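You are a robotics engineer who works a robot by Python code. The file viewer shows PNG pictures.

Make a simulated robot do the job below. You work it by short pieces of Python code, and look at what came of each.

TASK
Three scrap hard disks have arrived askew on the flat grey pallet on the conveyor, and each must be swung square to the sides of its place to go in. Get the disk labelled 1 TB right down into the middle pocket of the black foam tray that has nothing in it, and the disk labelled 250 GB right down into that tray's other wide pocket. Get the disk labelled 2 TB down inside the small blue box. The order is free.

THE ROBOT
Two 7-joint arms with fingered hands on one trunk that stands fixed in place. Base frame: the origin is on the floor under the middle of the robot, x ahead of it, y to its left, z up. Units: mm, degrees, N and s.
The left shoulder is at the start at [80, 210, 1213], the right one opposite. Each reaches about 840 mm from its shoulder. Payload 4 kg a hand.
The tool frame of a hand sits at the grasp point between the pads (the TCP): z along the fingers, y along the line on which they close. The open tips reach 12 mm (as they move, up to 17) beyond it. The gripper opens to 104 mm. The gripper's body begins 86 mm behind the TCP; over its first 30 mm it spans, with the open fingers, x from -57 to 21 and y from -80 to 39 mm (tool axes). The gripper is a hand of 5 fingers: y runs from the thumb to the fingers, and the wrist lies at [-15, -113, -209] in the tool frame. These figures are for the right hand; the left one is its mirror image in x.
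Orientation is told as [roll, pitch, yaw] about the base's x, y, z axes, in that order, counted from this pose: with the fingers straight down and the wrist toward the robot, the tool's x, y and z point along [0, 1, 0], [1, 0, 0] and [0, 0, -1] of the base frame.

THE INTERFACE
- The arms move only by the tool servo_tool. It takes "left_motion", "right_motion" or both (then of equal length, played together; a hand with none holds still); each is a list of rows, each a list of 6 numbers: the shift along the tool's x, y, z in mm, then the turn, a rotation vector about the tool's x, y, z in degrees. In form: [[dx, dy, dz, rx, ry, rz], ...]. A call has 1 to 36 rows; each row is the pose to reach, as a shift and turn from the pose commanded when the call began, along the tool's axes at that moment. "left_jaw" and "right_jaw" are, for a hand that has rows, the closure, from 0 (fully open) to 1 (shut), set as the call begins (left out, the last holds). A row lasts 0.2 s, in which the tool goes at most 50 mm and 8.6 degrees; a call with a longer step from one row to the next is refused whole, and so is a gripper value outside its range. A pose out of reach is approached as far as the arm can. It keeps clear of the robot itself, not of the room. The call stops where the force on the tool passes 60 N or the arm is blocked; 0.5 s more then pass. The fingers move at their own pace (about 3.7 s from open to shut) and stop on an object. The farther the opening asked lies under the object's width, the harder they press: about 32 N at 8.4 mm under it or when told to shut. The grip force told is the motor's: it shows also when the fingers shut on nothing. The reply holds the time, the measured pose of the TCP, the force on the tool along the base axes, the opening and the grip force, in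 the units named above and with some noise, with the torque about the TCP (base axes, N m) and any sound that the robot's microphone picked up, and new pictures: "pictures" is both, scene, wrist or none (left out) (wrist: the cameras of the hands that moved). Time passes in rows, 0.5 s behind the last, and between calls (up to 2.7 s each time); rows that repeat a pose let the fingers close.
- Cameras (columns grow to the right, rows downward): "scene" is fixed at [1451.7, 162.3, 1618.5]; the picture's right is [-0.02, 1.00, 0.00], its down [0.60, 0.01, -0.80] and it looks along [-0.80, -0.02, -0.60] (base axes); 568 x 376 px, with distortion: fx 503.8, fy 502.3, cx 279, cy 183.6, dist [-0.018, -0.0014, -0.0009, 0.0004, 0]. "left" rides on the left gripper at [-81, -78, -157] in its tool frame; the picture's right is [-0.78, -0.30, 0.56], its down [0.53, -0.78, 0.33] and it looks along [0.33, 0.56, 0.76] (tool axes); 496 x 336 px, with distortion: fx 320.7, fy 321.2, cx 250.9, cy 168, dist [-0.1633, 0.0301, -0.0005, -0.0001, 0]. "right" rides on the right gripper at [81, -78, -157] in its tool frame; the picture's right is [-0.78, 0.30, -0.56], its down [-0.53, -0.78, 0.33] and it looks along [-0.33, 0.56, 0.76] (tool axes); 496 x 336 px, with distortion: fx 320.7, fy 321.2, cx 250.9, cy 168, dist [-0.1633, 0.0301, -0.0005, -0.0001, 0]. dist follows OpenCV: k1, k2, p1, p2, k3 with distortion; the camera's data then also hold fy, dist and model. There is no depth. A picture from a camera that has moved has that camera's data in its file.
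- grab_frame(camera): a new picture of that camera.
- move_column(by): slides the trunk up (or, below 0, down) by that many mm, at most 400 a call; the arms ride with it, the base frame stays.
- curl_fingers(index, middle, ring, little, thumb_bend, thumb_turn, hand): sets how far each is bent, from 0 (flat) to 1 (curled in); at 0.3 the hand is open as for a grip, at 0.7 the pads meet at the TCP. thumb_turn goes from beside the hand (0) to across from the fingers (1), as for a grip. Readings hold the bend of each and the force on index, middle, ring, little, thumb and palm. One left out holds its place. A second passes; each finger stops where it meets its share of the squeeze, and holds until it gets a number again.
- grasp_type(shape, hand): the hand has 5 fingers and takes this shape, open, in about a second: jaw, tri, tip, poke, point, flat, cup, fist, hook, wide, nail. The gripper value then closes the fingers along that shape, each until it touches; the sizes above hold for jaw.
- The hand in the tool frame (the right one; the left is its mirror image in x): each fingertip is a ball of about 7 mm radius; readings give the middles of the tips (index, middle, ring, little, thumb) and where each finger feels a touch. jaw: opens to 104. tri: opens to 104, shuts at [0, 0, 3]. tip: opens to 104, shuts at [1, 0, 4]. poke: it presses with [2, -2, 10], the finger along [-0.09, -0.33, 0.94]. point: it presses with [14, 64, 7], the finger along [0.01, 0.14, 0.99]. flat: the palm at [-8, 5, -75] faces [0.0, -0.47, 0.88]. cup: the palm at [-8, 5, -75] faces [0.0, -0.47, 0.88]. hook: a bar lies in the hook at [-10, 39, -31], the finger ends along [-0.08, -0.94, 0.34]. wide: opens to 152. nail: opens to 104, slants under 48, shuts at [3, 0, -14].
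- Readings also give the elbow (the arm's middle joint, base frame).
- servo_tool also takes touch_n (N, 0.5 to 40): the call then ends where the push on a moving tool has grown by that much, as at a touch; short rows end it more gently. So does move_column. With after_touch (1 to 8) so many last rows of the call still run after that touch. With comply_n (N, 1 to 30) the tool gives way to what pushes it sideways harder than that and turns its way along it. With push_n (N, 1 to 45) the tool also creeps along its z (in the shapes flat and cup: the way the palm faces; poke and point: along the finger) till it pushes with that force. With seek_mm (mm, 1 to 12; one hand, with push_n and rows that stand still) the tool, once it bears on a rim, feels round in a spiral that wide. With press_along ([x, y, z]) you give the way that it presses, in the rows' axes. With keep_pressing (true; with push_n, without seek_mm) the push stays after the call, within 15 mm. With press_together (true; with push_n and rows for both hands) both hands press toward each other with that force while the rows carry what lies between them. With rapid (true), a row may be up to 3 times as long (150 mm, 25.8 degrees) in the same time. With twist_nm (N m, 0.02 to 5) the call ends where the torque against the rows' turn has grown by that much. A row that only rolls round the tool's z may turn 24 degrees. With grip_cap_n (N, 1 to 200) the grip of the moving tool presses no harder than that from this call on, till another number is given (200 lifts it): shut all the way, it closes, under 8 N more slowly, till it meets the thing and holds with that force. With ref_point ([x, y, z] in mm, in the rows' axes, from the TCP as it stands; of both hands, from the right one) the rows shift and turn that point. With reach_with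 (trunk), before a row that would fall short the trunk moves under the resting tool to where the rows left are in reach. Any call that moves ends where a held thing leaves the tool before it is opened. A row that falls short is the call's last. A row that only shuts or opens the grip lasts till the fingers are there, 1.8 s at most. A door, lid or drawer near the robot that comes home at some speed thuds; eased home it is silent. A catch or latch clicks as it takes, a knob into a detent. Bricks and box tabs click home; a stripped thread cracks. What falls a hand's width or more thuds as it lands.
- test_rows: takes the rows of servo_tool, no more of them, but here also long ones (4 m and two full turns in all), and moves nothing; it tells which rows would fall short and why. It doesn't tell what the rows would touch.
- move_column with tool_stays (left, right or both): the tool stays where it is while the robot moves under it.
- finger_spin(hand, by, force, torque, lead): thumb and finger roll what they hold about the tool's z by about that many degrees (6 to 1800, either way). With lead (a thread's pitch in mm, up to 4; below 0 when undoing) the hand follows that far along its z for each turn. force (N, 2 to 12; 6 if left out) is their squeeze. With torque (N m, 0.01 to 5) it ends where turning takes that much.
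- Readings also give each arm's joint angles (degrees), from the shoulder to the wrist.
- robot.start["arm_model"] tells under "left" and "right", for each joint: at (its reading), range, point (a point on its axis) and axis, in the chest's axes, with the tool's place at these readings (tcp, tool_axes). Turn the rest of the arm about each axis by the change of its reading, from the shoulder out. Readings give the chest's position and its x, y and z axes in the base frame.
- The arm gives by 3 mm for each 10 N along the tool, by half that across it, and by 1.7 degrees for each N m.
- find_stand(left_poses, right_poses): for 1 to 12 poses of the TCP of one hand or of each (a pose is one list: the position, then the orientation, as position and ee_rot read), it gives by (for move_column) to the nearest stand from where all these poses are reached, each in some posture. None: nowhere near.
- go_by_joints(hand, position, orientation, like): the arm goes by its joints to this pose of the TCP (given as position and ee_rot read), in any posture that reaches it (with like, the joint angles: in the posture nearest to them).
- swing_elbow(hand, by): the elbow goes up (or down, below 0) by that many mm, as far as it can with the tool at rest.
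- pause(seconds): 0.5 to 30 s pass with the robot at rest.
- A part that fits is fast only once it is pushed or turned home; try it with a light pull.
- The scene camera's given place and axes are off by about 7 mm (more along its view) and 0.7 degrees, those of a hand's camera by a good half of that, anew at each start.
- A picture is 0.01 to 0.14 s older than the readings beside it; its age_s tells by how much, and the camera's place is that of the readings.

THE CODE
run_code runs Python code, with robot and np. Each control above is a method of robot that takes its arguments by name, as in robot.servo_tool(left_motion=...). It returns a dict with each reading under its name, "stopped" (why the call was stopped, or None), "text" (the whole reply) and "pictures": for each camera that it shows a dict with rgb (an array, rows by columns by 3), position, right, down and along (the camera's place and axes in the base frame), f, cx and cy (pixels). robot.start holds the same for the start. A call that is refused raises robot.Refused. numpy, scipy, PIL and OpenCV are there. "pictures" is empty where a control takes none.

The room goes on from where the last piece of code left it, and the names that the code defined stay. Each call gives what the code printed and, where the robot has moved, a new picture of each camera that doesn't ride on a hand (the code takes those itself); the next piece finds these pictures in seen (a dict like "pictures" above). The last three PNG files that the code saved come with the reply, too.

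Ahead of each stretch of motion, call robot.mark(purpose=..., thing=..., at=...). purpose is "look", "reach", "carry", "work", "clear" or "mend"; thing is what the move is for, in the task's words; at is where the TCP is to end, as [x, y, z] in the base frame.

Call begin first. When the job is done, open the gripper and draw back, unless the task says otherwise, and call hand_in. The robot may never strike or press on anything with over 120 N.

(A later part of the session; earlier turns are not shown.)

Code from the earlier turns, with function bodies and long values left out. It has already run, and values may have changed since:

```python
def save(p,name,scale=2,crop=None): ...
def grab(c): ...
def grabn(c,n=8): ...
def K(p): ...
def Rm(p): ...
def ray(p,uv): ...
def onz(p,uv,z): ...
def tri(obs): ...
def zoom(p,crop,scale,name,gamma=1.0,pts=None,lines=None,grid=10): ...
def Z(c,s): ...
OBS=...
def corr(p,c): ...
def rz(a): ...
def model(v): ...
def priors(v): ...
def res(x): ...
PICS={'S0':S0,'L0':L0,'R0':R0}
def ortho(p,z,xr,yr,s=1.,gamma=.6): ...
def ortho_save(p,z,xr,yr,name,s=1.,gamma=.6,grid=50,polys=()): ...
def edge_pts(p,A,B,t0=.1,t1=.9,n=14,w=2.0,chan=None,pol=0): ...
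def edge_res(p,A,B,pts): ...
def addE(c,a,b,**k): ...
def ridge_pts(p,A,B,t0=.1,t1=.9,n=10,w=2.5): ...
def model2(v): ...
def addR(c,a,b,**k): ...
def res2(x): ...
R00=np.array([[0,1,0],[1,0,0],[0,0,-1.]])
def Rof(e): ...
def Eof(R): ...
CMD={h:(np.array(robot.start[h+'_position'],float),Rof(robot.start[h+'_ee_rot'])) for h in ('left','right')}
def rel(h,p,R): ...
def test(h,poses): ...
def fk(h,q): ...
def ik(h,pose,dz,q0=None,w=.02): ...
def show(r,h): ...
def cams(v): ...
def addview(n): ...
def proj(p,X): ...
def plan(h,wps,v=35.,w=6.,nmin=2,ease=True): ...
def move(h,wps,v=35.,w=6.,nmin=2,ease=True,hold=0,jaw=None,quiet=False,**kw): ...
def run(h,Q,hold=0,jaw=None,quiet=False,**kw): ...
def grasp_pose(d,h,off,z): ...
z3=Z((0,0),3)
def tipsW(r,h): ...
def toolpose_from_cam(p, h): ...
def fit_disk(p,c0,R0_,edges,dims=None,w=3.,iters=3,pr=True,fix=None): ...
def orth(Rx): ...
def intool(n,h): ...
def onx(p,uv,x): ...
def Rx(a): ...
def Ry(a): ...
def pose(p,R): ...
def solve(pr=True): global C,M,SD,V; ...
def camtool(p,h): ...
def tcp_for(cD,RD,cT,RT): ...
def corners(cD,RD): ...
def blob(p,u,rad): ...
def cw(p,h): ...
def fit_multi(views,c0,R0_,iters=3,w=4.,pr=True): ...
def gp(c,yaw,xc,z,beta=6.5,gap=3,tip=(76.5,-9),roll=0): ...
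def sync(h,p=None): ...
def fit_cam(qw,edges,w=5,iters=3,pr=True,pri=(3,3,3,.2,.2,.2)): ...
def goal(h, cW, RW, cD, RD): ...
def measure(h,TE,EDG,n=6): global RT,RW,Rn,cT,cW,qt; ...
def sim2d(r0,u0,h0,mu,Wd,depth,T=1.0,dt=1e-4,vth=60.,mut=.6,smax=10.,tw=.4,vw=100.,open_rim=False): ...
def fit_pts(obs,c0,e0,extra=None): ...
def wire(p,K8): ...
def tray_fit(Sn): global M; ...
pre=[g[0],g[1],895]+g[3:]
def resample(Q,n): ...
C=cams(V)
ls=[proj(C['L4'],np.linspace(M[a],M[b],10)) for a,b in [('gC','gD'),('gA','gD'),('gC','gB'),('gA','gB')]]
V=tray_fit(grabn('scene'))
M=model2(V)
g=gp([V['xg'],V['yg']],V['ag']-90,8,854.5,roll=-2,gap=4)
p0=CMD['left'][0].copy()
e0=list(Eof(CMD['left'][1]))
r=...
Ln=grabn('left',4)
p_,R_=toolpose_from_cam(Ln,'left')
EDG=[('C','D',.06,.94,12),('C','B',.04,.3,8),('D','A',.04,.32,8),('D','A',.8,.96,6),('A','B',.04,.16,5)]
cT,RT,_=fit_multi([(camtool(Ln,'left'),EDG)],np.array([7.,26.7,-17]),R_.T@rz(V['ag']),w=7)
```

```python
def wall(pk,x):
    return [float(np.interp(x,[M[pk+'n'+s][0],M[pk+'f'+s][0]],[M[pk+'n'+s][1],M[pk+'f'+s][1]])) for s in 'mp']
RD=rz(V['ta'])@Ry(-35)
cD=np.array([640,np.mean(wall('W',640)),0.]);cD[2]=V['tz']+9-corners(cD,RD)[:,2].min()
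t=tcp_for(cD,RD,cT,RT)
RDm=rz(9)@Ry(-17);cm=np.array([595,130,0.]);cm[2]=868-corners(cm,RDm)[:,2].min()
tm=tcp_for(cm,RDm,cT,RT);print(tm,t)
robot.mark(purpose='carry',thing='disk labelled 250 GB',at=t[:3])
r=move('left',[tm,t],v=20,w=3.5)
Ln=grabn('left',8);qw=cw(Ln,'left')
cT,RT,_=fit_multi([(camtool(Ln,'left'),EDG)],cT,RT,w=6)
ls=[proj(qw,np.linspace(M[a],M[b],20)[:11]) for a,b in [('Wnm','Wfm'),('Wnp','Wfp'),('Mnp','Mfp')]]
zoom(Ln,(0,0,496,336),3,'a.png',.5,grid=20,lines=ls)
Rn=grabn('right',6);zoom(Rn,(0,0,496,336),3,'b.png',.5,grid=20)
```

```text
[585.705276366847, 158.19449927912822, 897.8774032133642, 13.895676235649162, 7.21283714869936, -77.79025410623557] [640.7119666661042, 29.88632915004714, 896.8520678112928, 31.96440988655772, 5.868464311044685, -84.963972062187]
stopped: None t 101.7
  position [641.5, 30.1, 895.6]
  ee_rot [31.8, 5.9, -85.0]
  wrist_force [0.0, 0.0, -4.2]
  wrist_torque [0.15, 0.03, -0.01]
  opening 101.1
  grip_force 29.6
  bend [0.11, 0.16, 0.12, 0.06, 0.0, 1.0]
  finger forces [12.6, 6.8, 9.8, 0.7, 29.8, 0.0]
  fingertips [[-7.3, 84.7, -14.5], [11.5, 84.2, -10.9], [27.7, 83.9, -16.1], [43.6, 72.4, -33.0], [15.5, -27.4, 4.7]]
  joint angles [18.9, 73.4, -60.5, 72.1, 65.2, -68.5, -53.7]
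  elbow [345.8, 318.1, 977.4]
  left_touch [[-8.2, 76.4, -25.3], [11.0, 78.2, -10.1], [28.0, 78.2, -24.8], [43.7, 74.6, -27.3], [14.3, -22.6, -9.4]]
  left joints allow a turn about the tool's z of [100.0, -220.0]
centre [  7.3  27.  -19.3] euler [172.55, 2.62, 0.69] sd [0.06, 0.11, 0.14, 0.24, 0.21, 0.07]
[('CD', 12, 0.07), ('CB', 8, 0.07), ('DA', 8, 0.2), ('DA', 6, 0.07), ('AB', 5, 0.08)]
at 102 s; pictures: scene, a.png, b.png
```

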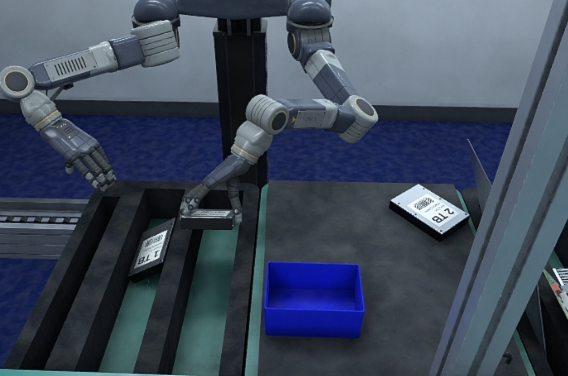

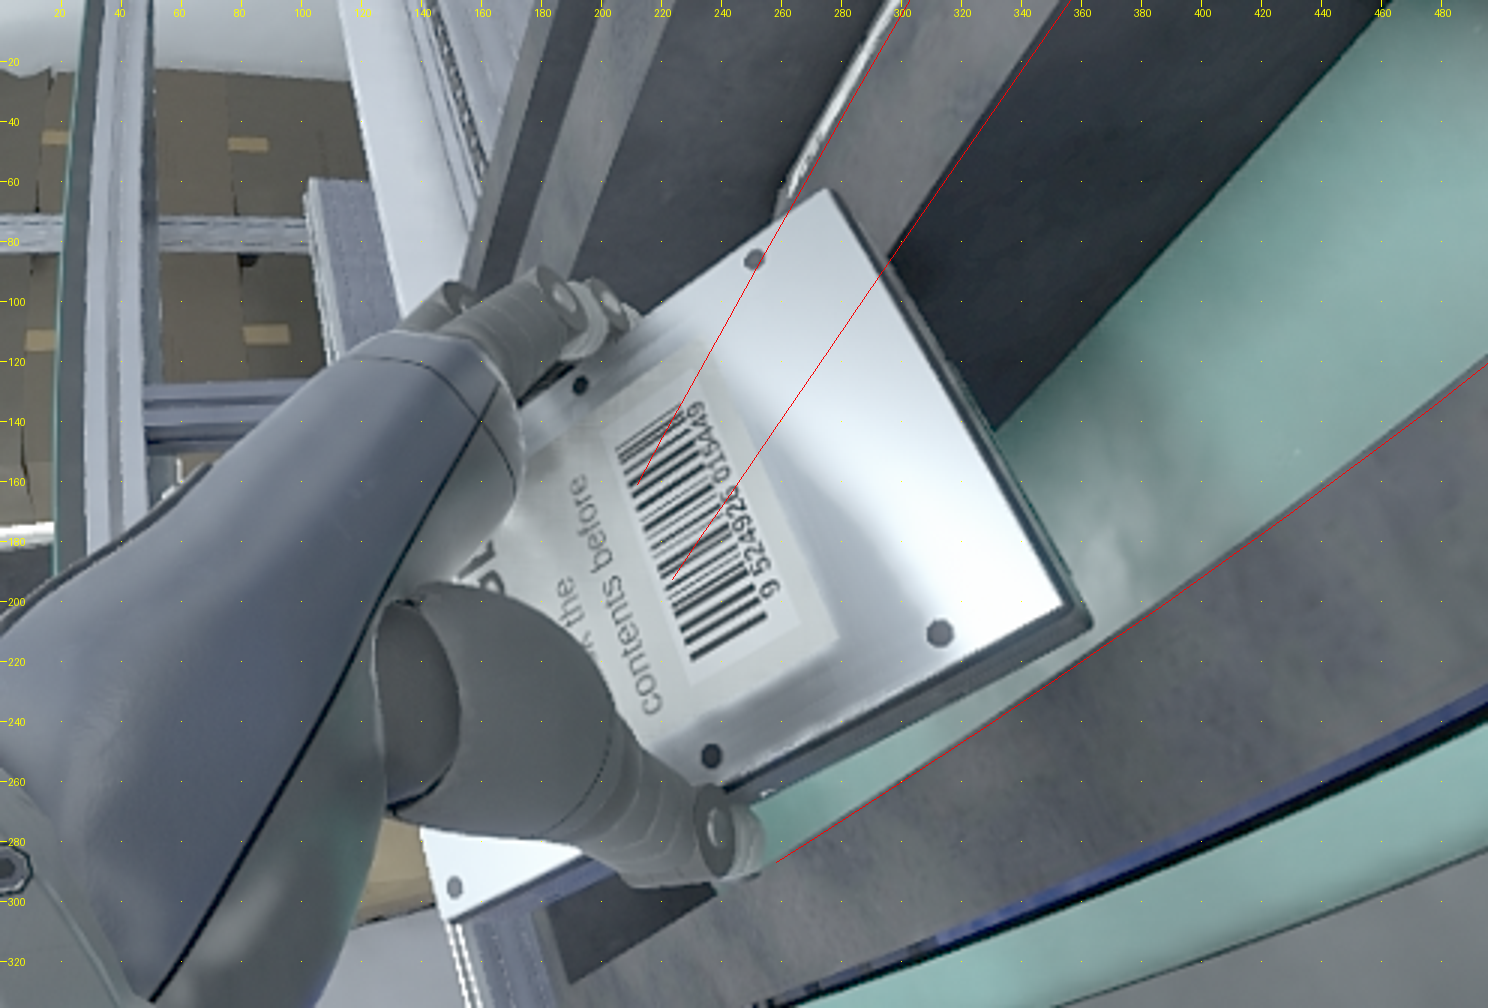

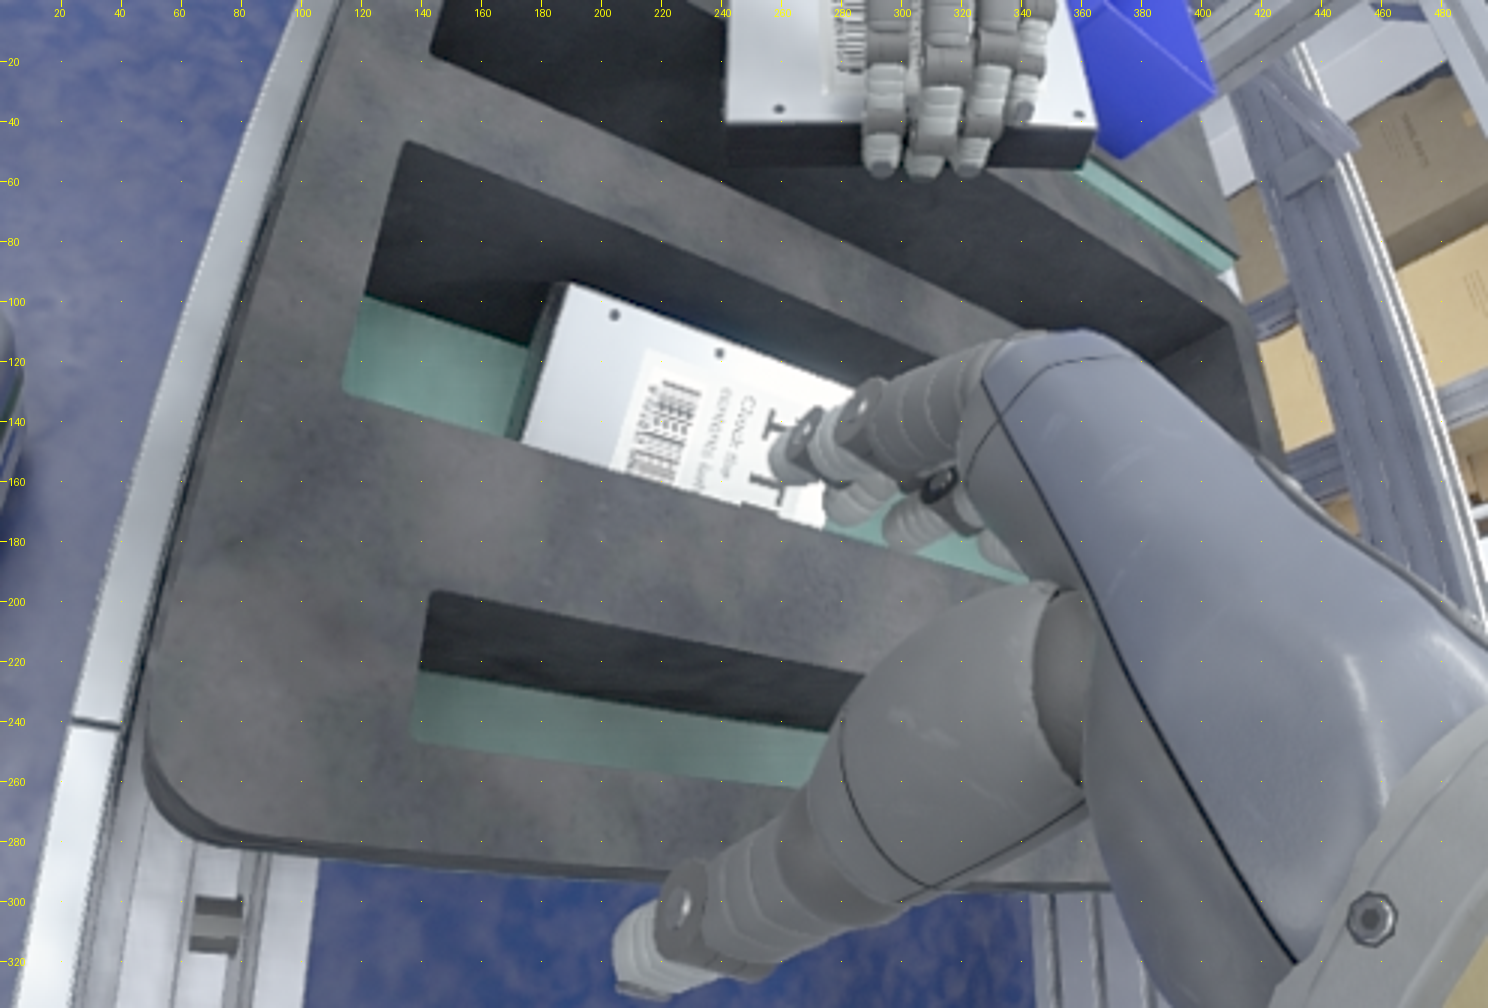

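```python
for a,b in [('Wnm','Wfm'),('Wnp','Wfp'),('Mnp','Mfp'),('Wnm_f','Wfm_f'),('Mnm','Mfm')]:
    print(a,[(round(tt,2),proj(qw,M[a]+(M[b]-M[a])*tt)[0].round().tolist()) for tt in (0,.05,.1,.15,.2,.25,.3,.4,.6,.8)])
def corners(cD,RD,s=None):
    s=V['dw']/99.5
    return np.array([np.array(cD)+RD@[sx*73.5*s,sy*50.8*s,-sz*25.5] for sz in(0,1) for sx,sy in [(1,1),(1,-1),(-1,-1),(-1,1)]])
TE=[('Wnp','Wfp',.07,.4,18),('Wnm','Wfm',.06,.17,10),('Mnp','Mfp',.1,.2,8),('Wnm_f','Wfm_f',.02,.3,12),('Mnm','Mfm',.2,.4,8)]
qt=fit_cam(qw,TE)
p_,R_=toolpose_from_cam(Ln,'left')
qr=fit_cam(cw(Rn,'right'),[('Wnm','Wfm',.02,.45,14),('Mnp','Mfp',.02,.35,14),('Mnm','Mfm',.02,.2,10),('Mnm','Mnp',.1,.9,8),('Wnp','Wfp',.62,.95,8),('Mnp_f','Mfp_f',.02,.11,6)])
cW,RW,Q=fit_multi([(qt,EDG)],p_+R_@cT+qt['position']-qw['position'],R_@RT)
def gaps(cW,RW):
    for k in corners(cW,RW):
        w=wall('W',k[0]);print(k,'gap',round(min(k[1]-w[0],w[1]-k[1]),2))
gaps(cW,RW)
c2_,R2_,Q=fit_multi([(qt,EDG),(qr,[('C','B',.03,.3,8),('C','B',.85,.97,4)])],cW,RW,w=2)
gaps(c2_,R2_)
```

```text
Wnm [(0, [424.0, -98.0]), (0.05, [391.0, -50.0]), (0.1, [362.0, -8.0]), (0.15, [336.0, 29.0]), (0.2, [313.0, 62.0]), (0.25, [293.0, 90.0]), (0.3, [277.0, 115.0]), (0.4, [249.0, 155.0]), (0.6, [212.0, 210.0]), (0.8, [189.0, 244.0])]
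Wnp [(0, [604.0, 36.0]), (0.05, [535.0, 90.0]), (0.1, [481.0, 132.0]), (0.15, [435.0, 167.0]), (0.2, [396.0, 195.0]), (0.25, [364.0, 218.0]), (0.3, [337.0, 236.0]), (0.4, [295.0, 263.0]), (0.6, [242.0, 297.0]), (0.8, [211.0, 316.0])]
Mnp [(0, [377.0, -126.0]), (0.05, [351.0, -82.0]), (0.1, [327.0, -43.0]), (0.15, [306.0, -7.0]), (0.2, [288.0, 25.0]), (0.25, [272.0, 53.0]), (0.3, [258.0, 79.0]), (0.4, [234.0, 121.0]), (0.6, [202.0, 180.0]), (0.8, [181.0, 218.0])]
Wnm_f [(0, [496.0, -34.0]), (0.05, [468.0, -3.0]), (0.1, [442.0, 26.0]), (0.15, [419.0, 52.0]), (0.2, [397.0, 76.0]), (0.25, [377.0, 97.0]), (0.3, [359.0, 117.0]), (0.4, [327.0, 150.0]), (0.6, [280.0, 198.0]), (0.8, [248.0, 232.0])]
Mnm [(0, [299.0, -168.0]), (0.05, [283.0, -131.0]), (0.1, [268.0, -98.0]), (0.15, [254.0, -67.0]), (0.2, [242.0, -39.0]), (0.25, [231.0, -13.0]), (0.3, [222.0, 11.0]), (0.4, [205.0, 53.0]), (0.6, [181.0, 117.0]), (0.8, [165.0, 162.0])]
cam shift [-0.1  1.3 -2. ] [-0.14, 0.06, 0.1] sd [1.3, 1.76, 2.34, 0.07, 0.07, 0.04]
[('WnpWfp', 17, 0.0, 0.06), ('WnmWfm', 5, 0.02, 0.05), ('MnpMfp', 3, -0.01, 0.14), ('Wnm_fWfm_f', 10, -0.01, 0.05), ('MnmMfm', 5, 0.01, 0.06)]
cam shift [-1.2  1.  -1.1] [0.02, -0.01, -0.06] sd [0.57, 0.43, 0.46, 0.08, 0.09, 0.05]
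[('WnmWfm', 14, -0.13, 0.09), ('MnpMfp', 14, 0.12, 0.09), ('MnmMfm', 10, -0.03, 0.12), ('MnmMnp', 8, -0.01, 0.12), ('WnpWfp', 8, 0.03, 0.04), ('Mnp_fMfp_f', 6, 0.02, 0.09)]
centre [640.    0.9 911.3] euler [-0.05, -34.41, 0.23] sd [0.12, 0.09, 0.1, 0.2, 0.21, 0.11]
[('CD', 12, 0.06), ('CB', 8, 0.07), ('DA', 8, 0.2), ('DA', 6, 0.07), ('AB', 5, 0.07)]
[700.2  51.8 952.7] gap -0.01
[700.6 -49.5 952.8] gap 1.63
[579.7 -50.  870. ] gap 0.62
[579.3  51.3 869.9] gap 1.0
[714.6  51.8 931.7] gap -0.1
[715.  -49.5 931.7] gap 1.72
[594.1 -49.9 848.9] gap 0.72
[593.7  51.3 848.9] gap 0.9
centre [639.5   1.2 911.8] euler [0.33, -33.92, 0.1] sd [0.1, 0.07, 0.08, 0.17, 0.16, 0.12]
[('CD', 12, 0.12), ('CB', 8, 0.31), ('DA', 8, 0.26), ('DA', 6, 0.18), ('AB', 5, 0.19), ('CB', 8, 0.26), ('CB', 4, 0.96)]
[700.   51.9 952.9] gap -0.18
[700.5 -49.3 952.4] gap 1.8
[578.9 -49.5 870.6] gap 1.07
[578.4  51.7 871.1] gap 0.56
[714.3  52.1 931.7] gap -0.41
[714.8 -49.1 931.2] gap 2.03
[593.2 -49.4 849.5] gap 1.3
[592.7  51.9 849.9] gap 0.33
at 102 s; pictures: none, as the robot has not moved
```

```python
tz_=[(p_+R_@np.array(q_))[2] for q_ in r['left_fingertips']];print(np.array(tz_))
dz=min(tz_)-2-9-3-V['tz'];print('descend',dz)
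low=corners(cW,RW)[6:8].mean(0);RD=rz(-.4)@RW
cD=low+rz(-.4)@(cW-low)+[0,-.2,0]
t0=goal('left',cW,RW,cD+[0,0,-3],RD);t1=goal('left',cW,RW,cD+[0,0,-dz],RD)
robot.mark(purpose='carry',thing='disk labelled 250 GB',at=t1[:3])
r=move('left',[t0,t1],v=3,touch_n=3,ease=False)
Ln=grabn('left',6);qw=cw(Ln,'left')
cT,RT,_=fit_multi([(camtool(Ln,'left'),EDG)],cT,RT,w=6)
zoom(Ln,(0,0,496,336),3,'a.png',.5,grid=20)
Rn=grabn('right',4);zoom(Rn,(120,0,440,160),5,'b.png',.5,grid=20)
```

```text
[895.5 902.5 915.4 939.3 903. ]
descend 39.95396128457003
stopped: None t 104.9
  position [641.6, 28.9, 856.6]
  ee_rot [31.6, 6.1, -85.5]
  wrist_force [1.5, -0.1, -4.7]
  wrist_torque [0.12, -0.02, 0.02]
  opening 101.1
  grip_force 29.8
  bend [0.11, 0.16, 0.12, 0.06, 0.0, 1.0]
  finger forces [12.5, 6.9, 9.8, 0.7, 30.1, 0.0]
  fingertips [[-7.3, 84.7, -14.5], [11.5, 84.2, -10.9], [27.7, 83.9, -16.1], [43.6, 72.4, -33.0], [15.5, -27.4, 4.7]]
  joint angles [19.4, 69.3, -63.1, 71.6, 63.6, -64.5, -55.4]
  elbow [337.2, 318.1, 957.4]
  left_touch [[-7.9, 77.1, -24.5], [10.9, 78.6, -9.6], [28.0, 78.5, -25.7], [43.3, 74.2, -27.5], [13.9, -22.7, -8.7]]
  left joints allow a turn about the tool's z of [110.0, -220.0]
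centre [  7.4  27.  -19.1] euler [172.46, 2.75, 0.63] sd [0.06, 0.11, 0.15, 0.25, 0.22, 0.07]
[('CD', 12, 0.1), ('CB', 8, 0.06), ('DA', 8, 0.26), ('DA', 6, 0.08), ('AB', 5, 0.09)]
at 105 s; pictures: scene, a.png, b.png
```

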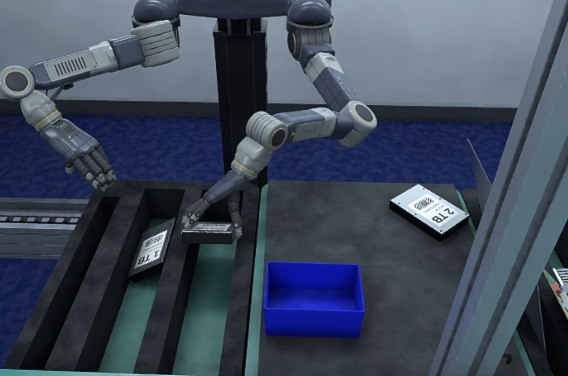

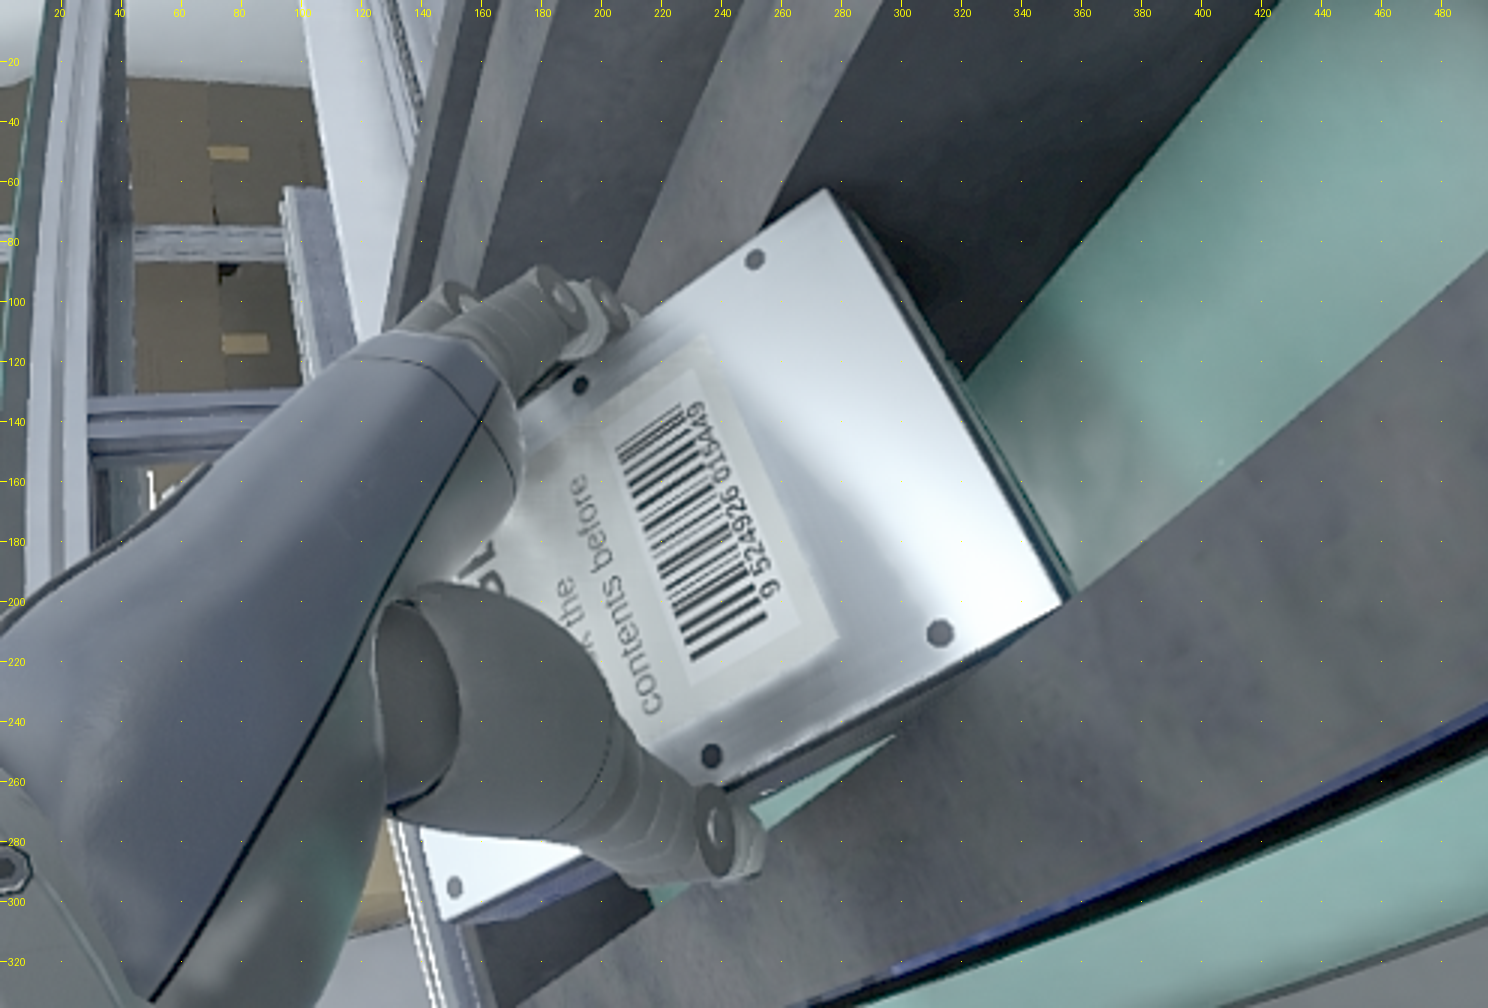

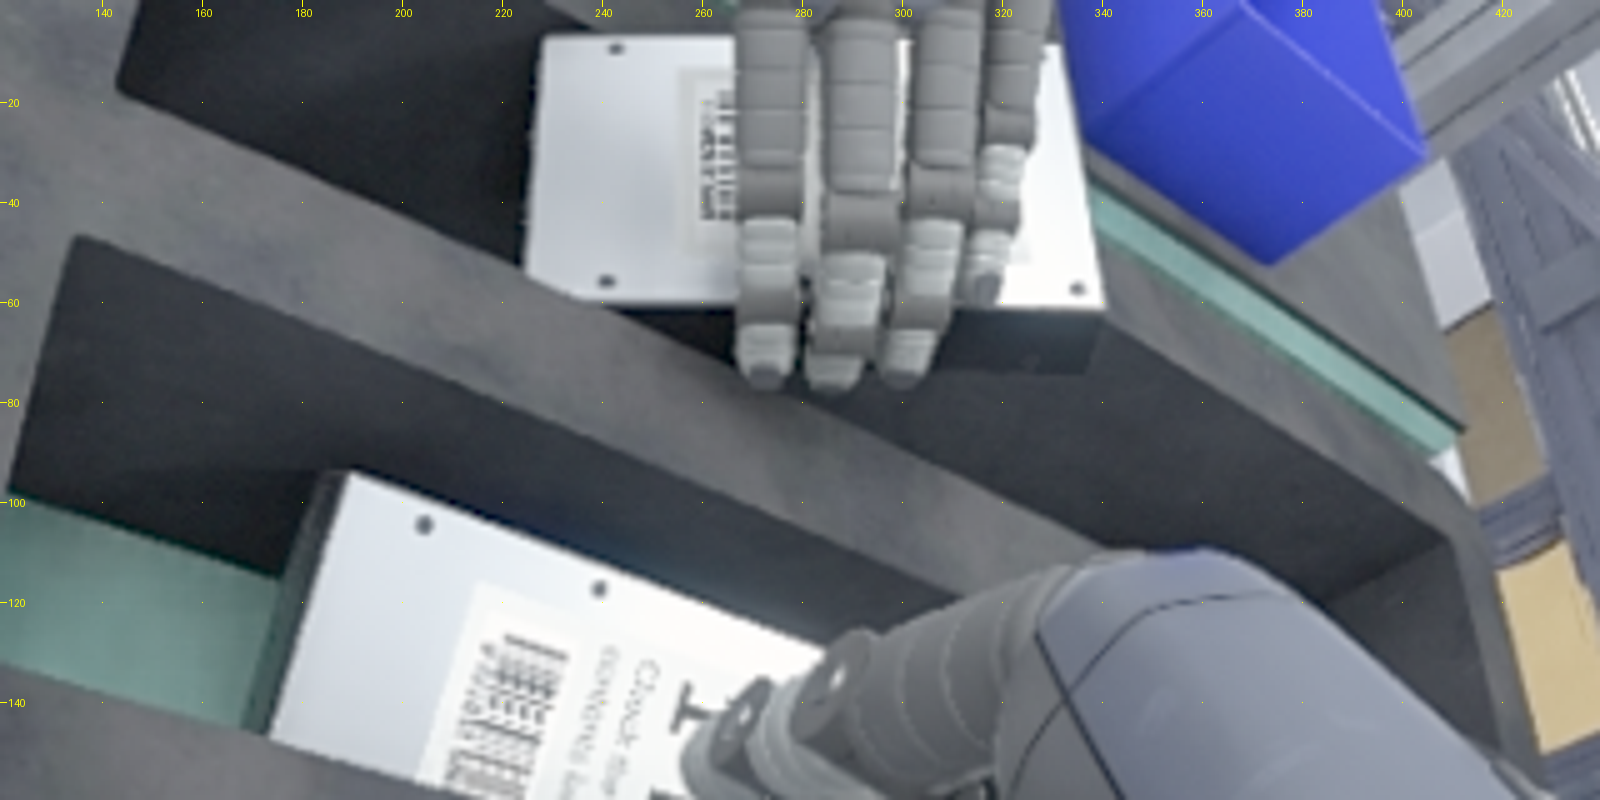

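```python
robot.mark(purpose='clear',thing='disk labelled 250 GB',at=t1[:3])
r=run('left',[t1],hold=2,jaw=0.);print(r['text'][-200:])
Sn=grabn('scene',4);Ln=grabn('left',4);Sn=grabn('scene',6)
zoom(Ln,(0,0,496,336),3,'a.png',.5,grid=20);zoom(Sn,(110,170,280,310),7,'b.png',.5)
```

```text
stopped: None t 107.4
  position [641.0, 29.3, 857.4]
  ee_rot [31.8, 5.9, -85.5]
  wrist_force [0.3, 0.9, -0.8]
  wrist_torque [0.01, -0.03, -0.01]
  opening 151.7
  grip_force 0.0
  bend [0.14, 0.16, 0.12, 0.0, 0.0, 1.0]
  finger forces [0.1, 0.0, 0.0, 0.0, 0.1, 0.0]
  fingertips [[-6.1, 83.5, -14.9], [10.9, 82.6, -13.3], [27.1, 84.0, -17.0], [46.0, 77.5, -37.7], [0.2, -82.9, -14.5]]
  joint angles [19.6, 69.2, -62.9, 71.7, 63.7, -64.4, -55.6]
  elbow [335.7, 320.6, 959.7]
  left_mean force [0.23, 0.01, -0.68]
  right_mean force [0.0, -0.13, -0.02]
  left joints allow a turn about the tool's z of [110.0, -220.0]
n about the tool's z of: [110.0, -220.0]
trunk travel left (down, up): [-448.0, 392.0]
chest position: [3.7, -0.4, 1073.9]
chest axes: [[1.0, 0.0, -0.0035], [0.0, 1.0, 0.0001], [0.0035, -0.0001, 1.0]]
at 107 s; pictures: scene, a.png, b.png
```

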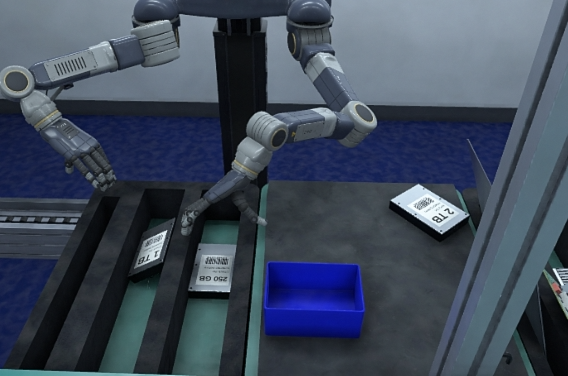

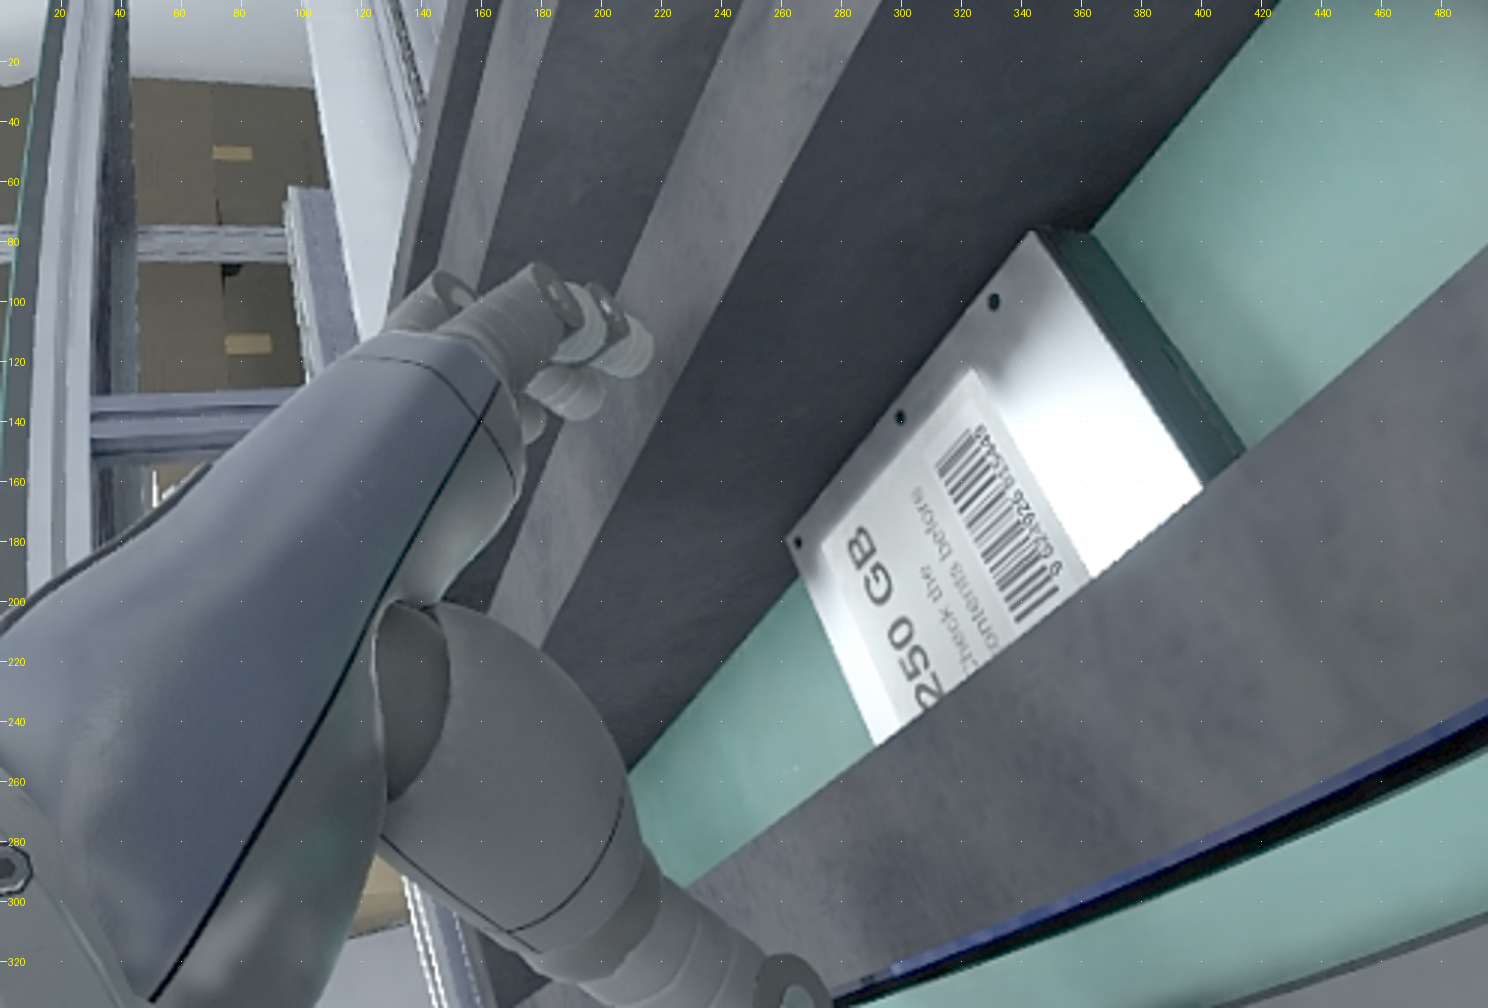

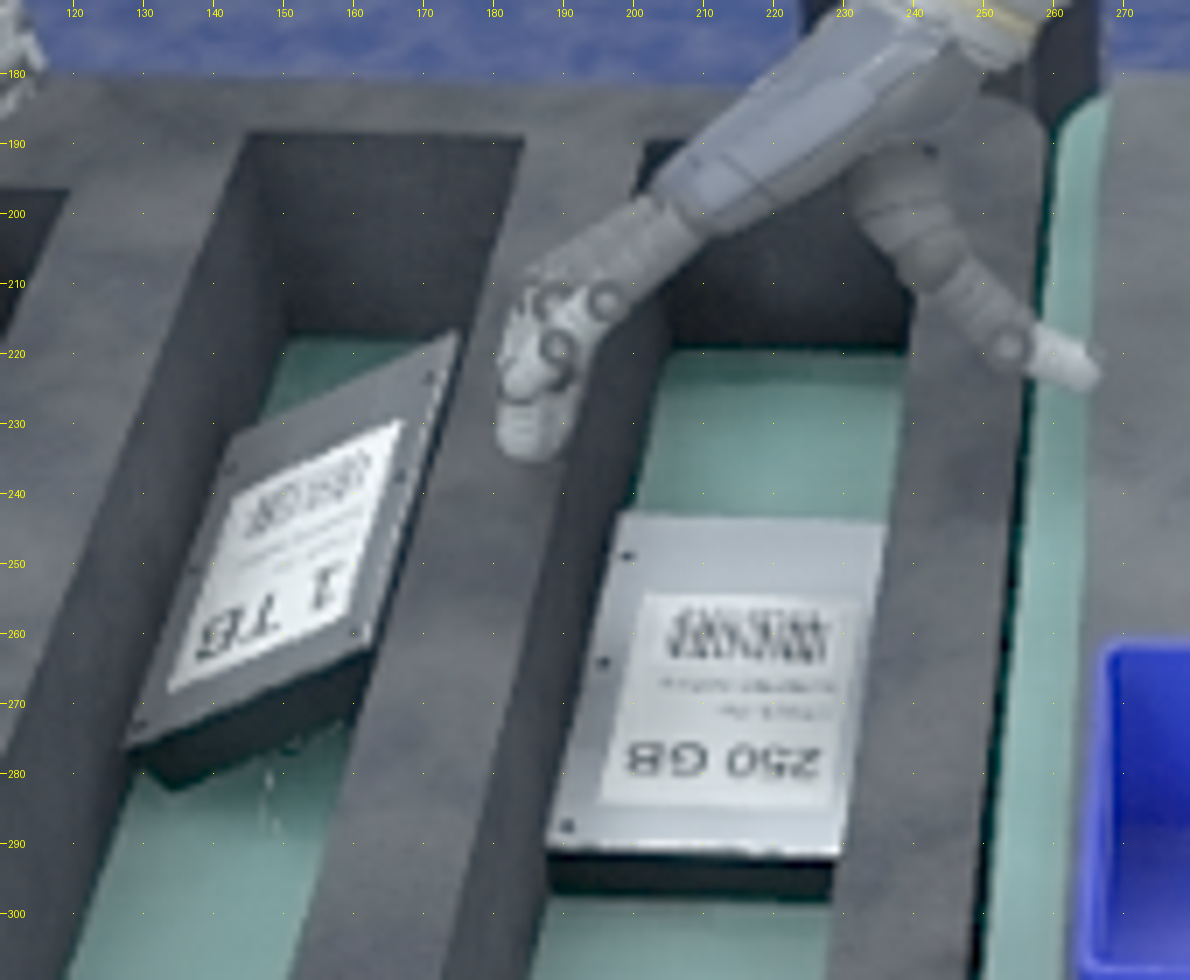

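```python
qw=cw(Ln,'left')
cg_,Rg_=fit_pts([(qw,[-52,-44.4,0],z3(993,302),.5),(qw,[-3.3,-44.4,0],z3(900,417),.5),(qw,[66.4,-44.4,0],z3(797,542),.5),(qw,[-35.2,-36.3,0],z3(971,368),1),(cw(Sn,'scene'),[66.4,-44.4,0],Z((110,170),7)(567,826),.3),(cw(Sn,'scene'),[-52,-44.4,0],Z((110,170),7)(628,555),.3)],[680,0,768],[0,0,0],extra=lambda c,R:R[2,1:2]*20)
c2=[V['x2'],V['y2']]
g=gp(c2,V['a2']+90,10,854.5,roll=-2,gap=4);print(g)
pre=[g[0],g[1],892]+g[3:]
seq=[[630,60,920,20,6,-65],[590,200,935,0,6,10],[575,330,920,0,6,90],[g[0],g[1]-45,895]+g[3:],pre,g,pre,[g[0],g[1]-70,895]+g[3:],[680,300,960,0,0,60],[818,209,965,0,-20,0]]
print(test('left',seq))
qq=r['left_joint angles']
for s_ in seq:
    o=ik('left',s_,-140,qq);qq=o[0];print(o)
def sim2(r0,u0,h0,mu,Wd,depth,mut,T=1.3,dt=1e-4,b=12.8):
    r=np.radians(np.array(r0,float));n=len(r);X=np.c_[u0,h0].astype(float);Vv=np.zeros((n,2));om=np.zeros(n)
    m=.5;a=50.65;I=m*((2*a)**2+(2*b)**2)/12;k=3e5;c=400.;g=9810.
    e0=np.c_[np.cos(r),np.sin(r)];n0=np.c_[-np.sin(r),np.cos(r)];TH=X-e0*(a+12-6-1.2*e0[:,1:])-n0*0;FG=X+e0*(a+12-3.4+.7*e0[:,1:])+n0*2
    for it in range(int(T/dt)):
        tt=it*dt
        e=np.c_[np.cos(r),np.sin(r)];nn=np.c_[-np.sin(r),np.cos(r)];F=np.zeros((n,2));F[:,1]=-m*g;Tq=np.zeros(n)
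        def con(P,N,d,mu_,vo=0,k=k,c=c):
            nonlocal F,Tq
            act=d>0
            if not act.any(): return
            rr=P-X;v=Vv+om[:,None]*np.c_[-rr[:,1],rr[:,0]]-vo;N=np.broadcast_to(N,(n,2));Tn=np.c_[-N[:,1],N[:,0]]
            fn=np.where(act,np.maximum(k*d-c*(v*N).sum(1),0),0);ft=-np.clip(1500*(v*Tn).sum(1),-mu_*fn,mu_*fn)
            f=fn[:,None]*N+ft[:,None]*Tn;F+=f;Tq+=rr[:,0]*f[:,1]-rr[:,1]*f[:,0]
        for sa in(-1,1):
            for sb_ in(-1,1):
                P=X+sa*a*e+sb_*b*nn
                con(P,np.array([0,1.]),-depth-P[:,1],mu)
                for d,N in((-P[:,0],[1.,0]),(P[:,0]-Wd,[-1.,0])):
                    side=d<-P[:,1];con(P,np.array(N),np.where(side,d,0),mu);con(P,np.array([0,1.]),np.where(~side&(d>0),-P[:,1],0),mu)
        for Pr in (np.zeros((n,2)),np.c_[Wd+np.zeros(n),np.zeros(n)]):
            l=((Pr-X)*e).sum(1);t_=((Pr-X)*nn).sum(1);da=a-abs(l);db=b-abs(t_);N=np.where((da<db)[:,None],-np.sign(l)[:,None]*e,-np.sign(t_)[:,None]*nn);con(Pr,N,np.minimum(da,db),mu)
        for Pr,kk,mm in((TH-e0*14*tt,2000,mut),(FG+e0*14*tt,3500,mut*.75)):
            l=((Pr-X)*e).sum(1);t_=((Pr-X)*nn).sum(1);Pc=X+np.clip(l,-a,a)[:,None]*e+np.clip(t_,-b,b)[:,None]*nn;dv=Pc-Pr;dd=np.linalg.norm(dv,axis=1)+1e-9;con(Pc,dv/dd[:,None],12-dd,mm,0,kk,15)
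        Vv+=F/m*dt;om+=Tq/I*dt;X+=Vv*dt;r+=om*dt
    return np.degrees(r),X
cases=[]
for r0 in (15,20,25,30,35,40):
    for over in (-10,-7,-4,-1):
        for mut,mu in ((.5,.4),(.5,.8),(.9,.4),(.9,.8)):
            a=np.radians(r0);e=np.array([np.cos(a),np.sin(a)]);nn=np.array([-np.sin(a),np.cos(a)])
            u0=104.3+over-101.3*e[0];h0=4;X=np.array([u0,h0])+50.65*e+12.8*nn;cases.append((r0,X[0],X[1],mu,over,u0,mut))
cs=np.array(cases);rf,Xf=sim2(cs[:,0],cs[:,1],cs[:,2],cs[:,3],104.3,74,cs[:,6])
for i in range(0,len(cs),4): print(cs[i,[0,4,5]],'final',rf[i:i+4],Xf[i:i+4,1])
```

```text
pose [654.8   0.9 769.1   0.5   0.5  -0.9] res [ 0.6 -0.7 -0.5  0.3 -0.3  0.8  0.4 -0.2 -0.9  1.1  0.4 -0.9  0.2]
[577.4732655940426, 475.32780315211505, 854.5, -2.0129288549630613, 6.496023316535267, 129.60585025286184]
left hand would fall short: row 4, 5, 6, 7, 8, 9 (row 4: joint 6, 7 at its end (1 is at the shoulder); short by 24.0 mm and 73.0 degrees; another posture of the arm reaches the last pose; with reach_with the robot looks for a place from which the rows are in reach)
left fingertips at the last pose, as now bent (base frame): [[891.0, 202.0, 1007.0], [892.0, 219.0, 1005.0], [891.0, 235.0, 1009.0], [878.0, 254.0, 1026.0], [735.0, 208.0, 950.0]]
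(array([ 18.3,  78.3, -59. ,  69.4,  63.2, -77.9, -30.2]), np.float64(0.0035455562812229603), array([ 352.7,  316.9, 1004.5]), array([ 539.2,  118.9, 1132.5]), np.float64(470.5836479344103))
(array([  29.6,   73.1,  -50. ,   82.5,   40.4, -102.1,   38.8]), np.float64(0.009726644133509444), array([320. , 362.3, 975.9]), array([ 497.9,  199. , 1155. ]), np.float64(424.6903623745192))
(array([  35.6,   91. ,  -77.4,   65. ,   56. , -115. ,  109.5]), np.float64(0.016122856589237178), array([ 313.7,  399.2, 1076.5]), array([ 560.1,  239. , 1139.9]), np.float64(484.489130737639))
(array([  33.1,   91.5,  -82.1,   37.5,   59.5, -115. ,  127.7]), np.float64(0.005654510651404073), array([ 321.4,  389.3, 1080.8]), array([ 617.2,  347.4, 1115. ]), np.float64(555.2822641348446))
(array([  34.2,   92. ,  -83.5,   30.7,   58.3, -110.6,  120.6]), np.float64(0.003130423650306759), array([ 317.9,  393.8, 1083.5]), array([ 617.2,  392.4, 1112. ]), np.float64(567.9765276471682))
(array([  34.5,   88.2,  -84.2,   31.4,   57.7, -107.6,  122.6]), np.float64(0.0006049496542459701), array([ 316.7,  395.2, 1064. ]), array([ 617.2,  392.4, 1074.5]), np.float64(566.7399774661853))
(array([  34.2,   92. ,  -83.5,   30.7,   58.3, -110.6,  120.6]), np.float64(0.00060203070546285), array([ 317.9,  393.8, 1083.5]), array([ 617.2,  392.4, 1112. ]), np.float64(567.9798567446812))
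(array([  32.1,   93.4,  -87.4,   40.3,   66.8, -115. ,  132.5]), np.float64(0.00541177428997292), array([ 324. ,  385. , 1092.1]), array([ 617.2,  322.4, 1115. ]), np.float64(549.5903655216384))
(array([ 23.2, 101.2, -90.8,  45.5,  62. , -91.6,  79.9]), np.float64(0.007605625539487661), array([ 343.5,  343. , 1133.9]), array([ 610.4,  209.2, 1169.2]), np.float64(537.7679335588311))
(array([ 18.8,  93.3, -84.5,  34.5,  67.4, -41.7,  23.9]), np.float64(0.01942876890307104), array([ 358.2,  324.2, 1090.7]), array([ 639.8,  224. , 1122.8]), np.float64(561.1427175711998))
[ 15.  -10.   -3.5] final [-14.5 -36.8 -14.6 -38.1] [-48.9 -33.4 -48.9 -32.7]
[15.  -7.  -0.5] final [-12.9  -0.  -14.7 -34.7] [ -3.7 -61.2 -48.8 -34.6]
[15.  -4.   2.5] final [-0.  0.  0.  0.] [-61.2 -61.2 -61.2 -61.2]
[15.  -1.   5.5] final [39.9 39.4 14.7 38.6] [-31.7 -32.  -48.8 -32.4]
[ 20.  -10.   -0.9] final [  0.   -0.  -14.2 -34. ] [-61.2 -61.2 -49.2 -35.1]
[20.  -7.   2.1] final [-0. -0.  0.  0.] [-61.2 -61.2 -61.2 -61.2]
[20.  -4.   5.1] final [41.1 39.2 38.5 37.5] [-31.1 -32.1 -32.5 -33. ]
[20.  -1.   8.1] final [44.  41.8 41.9 40.8] [-29.6 -30.7 -30.7 -31.2]
[ 25.  -10.    2.5] final [38.1 37.5 -0.  -0. ] [-32.7 -33.  -61.2 -61.2]
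[25.  -7.   5.5] final [42.  40.2 39.6 38.3] [-30.6 -31.6 -31.9 -32.6]
[25.  -4.   8.5] final [42.9 42.6 40.9 40.6] [-30.2 -30.3 -31.2 -31.3]
[25.  -1.  11.5] final [48.8 43.3 43.2 43.8] [-27.5 -30.  -30.  -29.7]
[ 30.  -10.    6.6] final [43.6 39.6 40.3 39. ] [-29.8 -31.9 -31.5 -32.2]
[30.  -7.   9.6] final [48.5 41.6 44.  42. ] [-27.6 -30.8 -29.6 -30.6]
[30.  -4.  12.6] final [50.6 43.2 49.  42.9] [-26.7 -30.  -27.4 -30.2]
[30.  -1.  15.6] final [51.7 47.7 50.8 45.1] [-26.3 -27.9 -26.7 -29.1]
[ 35.  -10.   11.3] final [49.8 42.4 48.1 41. ] [-27.1 -30.4 -27.7 -31.1]
[35.  -7.  14.3] final [51.1 44.3 50.2 43.2] [-26.6 -29.5 -26.9 -30. ]
[35.  -4.  17.3] final [52.2 48.5 51.6 47.7] [-26.1 -27.6 -26.4 -28. ]
[35.  -1.  20.3] final [52.8 49.7 52.4 49.8] [-25.9 -27.1 -26.1 -27.1]
[ 40.  -10.   16.7] final [50.9 48.7 51.6 44.8] [-26.6 -27.5 -26.4 -29.2]
[40.  -7.  19.7] final [52.8 50.3 52.4 48.7] [-25.9 -26.9 -26.1 -27.5]
[40.  -4.  22.7] final [53.9 51.9 52.9 50.9] [-25.5 -26.2 -25.9 -26.6]
[40.  -1.  25.7] final [54.2 53.2 54.2 53.7] [-25.4 -25.8 -25.5 -25.6]
at 107 s; pictures: scene
```

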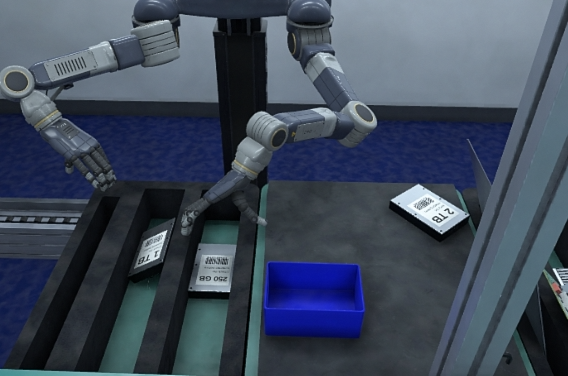

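```python
def tp(p,yaw,beta,fw,roll=0): return pose(p,Ry(-fw)@rz(yaw)@Rx(roll)@Ry(beta)@R00)
y2=V['a2']+90
for fw in (10,20):
  for seq in ([[630,60,920,20,6,-65],tp([620,220,930],5,6,fw),tp([610,370,915],75,6,fw),tp([590,445,895],115,6.5,fw*.5),pre,g,pre,tp([610,440,895],112,6.5,fw*.5),tp([700,330,950],60,6,fw),tp([818,209,965],0,7,20)],):
    print(fw,test('left',seq))
print(robot.find_stand(left_poses=[g,pre])['text'])
```

```text
10 left hand would fall short: row 4, 5, 6, 7, 8, 9 (row 4: joint 6, 7 at its end (1 is at the shoulder); short by 25.0 mm and 100.0 degrees; another posture of the arm reaches the last pose; with reach_with the robot looks for a place from which the rows are in reach)
left fingertips at the last pose, as now bent (base frame): [[896.0, 202.0, 997.0], [896.0, 219.0, 995.0], [896.0, 235.0, 1000.0], [886.0, 254.0, 1019.0], [734.0, 208.0, 960.0]]
20 left hand would fall short: row 4, 5, 6, 7, 8, 9 (row 4: joint 6, 7 at its end (1 is at the shoulder); short by 25.0 mm and 98.0 degrees; another posture of the arm reaches the last pose; with reach_with the robot looks for a place from which the rows are in reach)
left fingertips at the last pose, as now bent (base frame): [[896.0, 202.0, 997.0], [896.0, 219.0, 995.0], [896.0, 235.0, 1000.0], [886.0, 254.0, 1019.0], [734.0, 208.0, 960.0]]
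by: 0.0
at 107 s; pictures: scene
```

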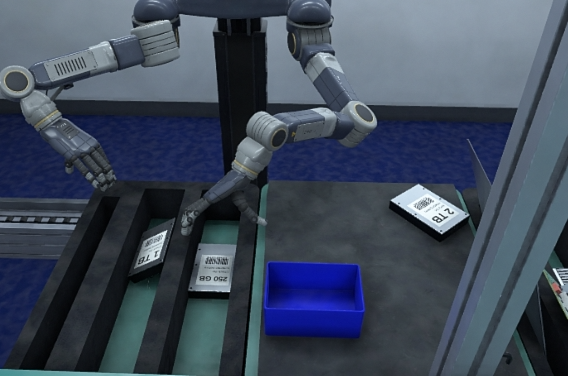

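```python
def rows_of(h,poses):
    rows=[];prev=np.zeros(3)
    for p in poses:
        w=np.array(rel(h,p[:3],Rof(p[3:])));v=w[3:];n=np.linalg.norm(v)
        if n>1e-6:
            alt=v*(1-360/n)
            if np.linalg.norm(alt-prev)<np.linalg.norm(v-prev): v=alt
        prev=v;rows.append([float(x) for x in list(w[:3])+list(v)])
    return rows
def test(h,poses): return robot.test_rows(**{h+'_motion':rows_of(h,poses)})['text']
fw=10
seq=[[630,60,915,20,6,-65],tp([620,220,925],5,6,fw),tp([610,370,915],75,6,fw),tp([590,445,898],115,6.5,fw*.5),pre,g,pre,tp([610,440,895],112,6.5,fw*.5),tp([700,330,950],60,6,fw),tp([816,209,950],0,7.5,18),tp([816,209,940],0,7.5,16),tp([816,209,940],0,7.5,14),tp([816,209,940],0,7.5,12),tp([816,209,940],0,7.5,10)]
print(test('left',seq))
```

```text
left hand would fall short: row 14 (row 14: joint 4 at its end (1 is at the shoulder); short by 3.0 mm and 4.0 degrees; no clear posture reaches the last pose from here; it does with the tool turned by [21.0, -21.0, 1.0] degrees about the base axes; with reach_with the robot looks for a place from which the rows are in reach)
left fingertips at the last pose, as now bent (base frame): [[898.0, 202.0, 958.0], [898.0, 219.0, 956.0], [899.0, 235.0, 960.0], [892.0, 254.0, 980.0], [732.0, 208.0, 951.0]]
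at 107 s; pictures: scene
```

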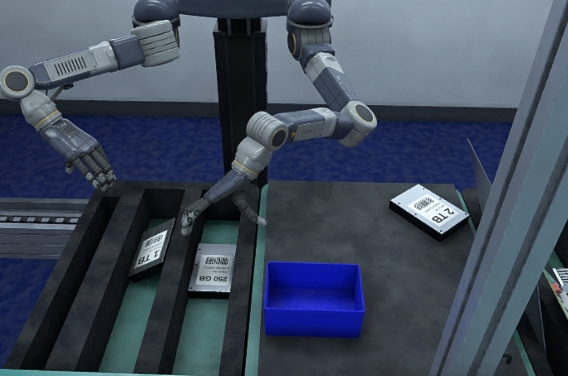

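```python
robot.mark(purpose='reach',thing='disk labelled 2 TB',at=g[:3])
r=move('left',[[641,32,882,30,6,-83],[630,75,915,16,6,-55],tp([620,220,925],5,6,fw)],v=28,w=6.5,jaw=.08,quiet=True);print(r['stopped'],r['left_position'],r['left_joint angles'])
LB=grabn('left',10)
if not r['stopped']:
    r=move('left',[tp([610,370,915],75,6,fw),tp([590,445,900],115,6.5,fw*.5),[g[0]+2,g[1]-4,895]+g[3:]],v=24,w=6)
Ln=grabn('left',8);qw=cw(Ln,'left')
ls=[proj(qw,np.linspace(M[a],M[b],10)) for a,b in [('2C','2D'),('2A','2D'),('2C','2B'),('2A','2B')]]
zoom(Ln,(0,0,496,336),3,'a.png',.6,grid=20,lines=ls)
qb=cw(LB,'left')
zoom(LB,(0,0,496,336),3,'b.png',.6,grid=20,pts=proj(qb,[M[k] for k in('bnm','bnp','bfp','bfm')]))
```

```text
None [621.1, 220.0, 925.1] [36.8, 71.0, -55.1, 85.9, 40.1, -87.4, 34.6]
stopped: None t 118.3
  position [578.8, 470.6, 895.6]
  ee_rot [-1.8, 6.2, 129.5]
  wrist_force [0.8, -0.6, -0.4]
  wrist_torque [0.0, 0.0, 0.0]
  opening 139.5
  grip_force 0.0
  bend [0.19, 0.2, 0.17, 0.08, 0.0, 1.0]
  finger forces [0.0, 0.0, 0.0, 0.0, 0.1, 0.1]
  fingertips [[-6.3, 77.0, -9.1], [11.4, 76.5, -8.3], [27.6, 78.3, -12.0], [43.8, 72.5, -32.7], [-0.1, -78.5, -8.5]]
  joint angles [32.7, 87.5, -64.6, 32.0, 38.3, -115.8, 117.5]
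  elbow [323.9, 386.0, 1056.2]
  left joints allow a turn about the tool's z of [200.0, -10.0]
at 118 s; pictures: scene, a.png, b.png
```

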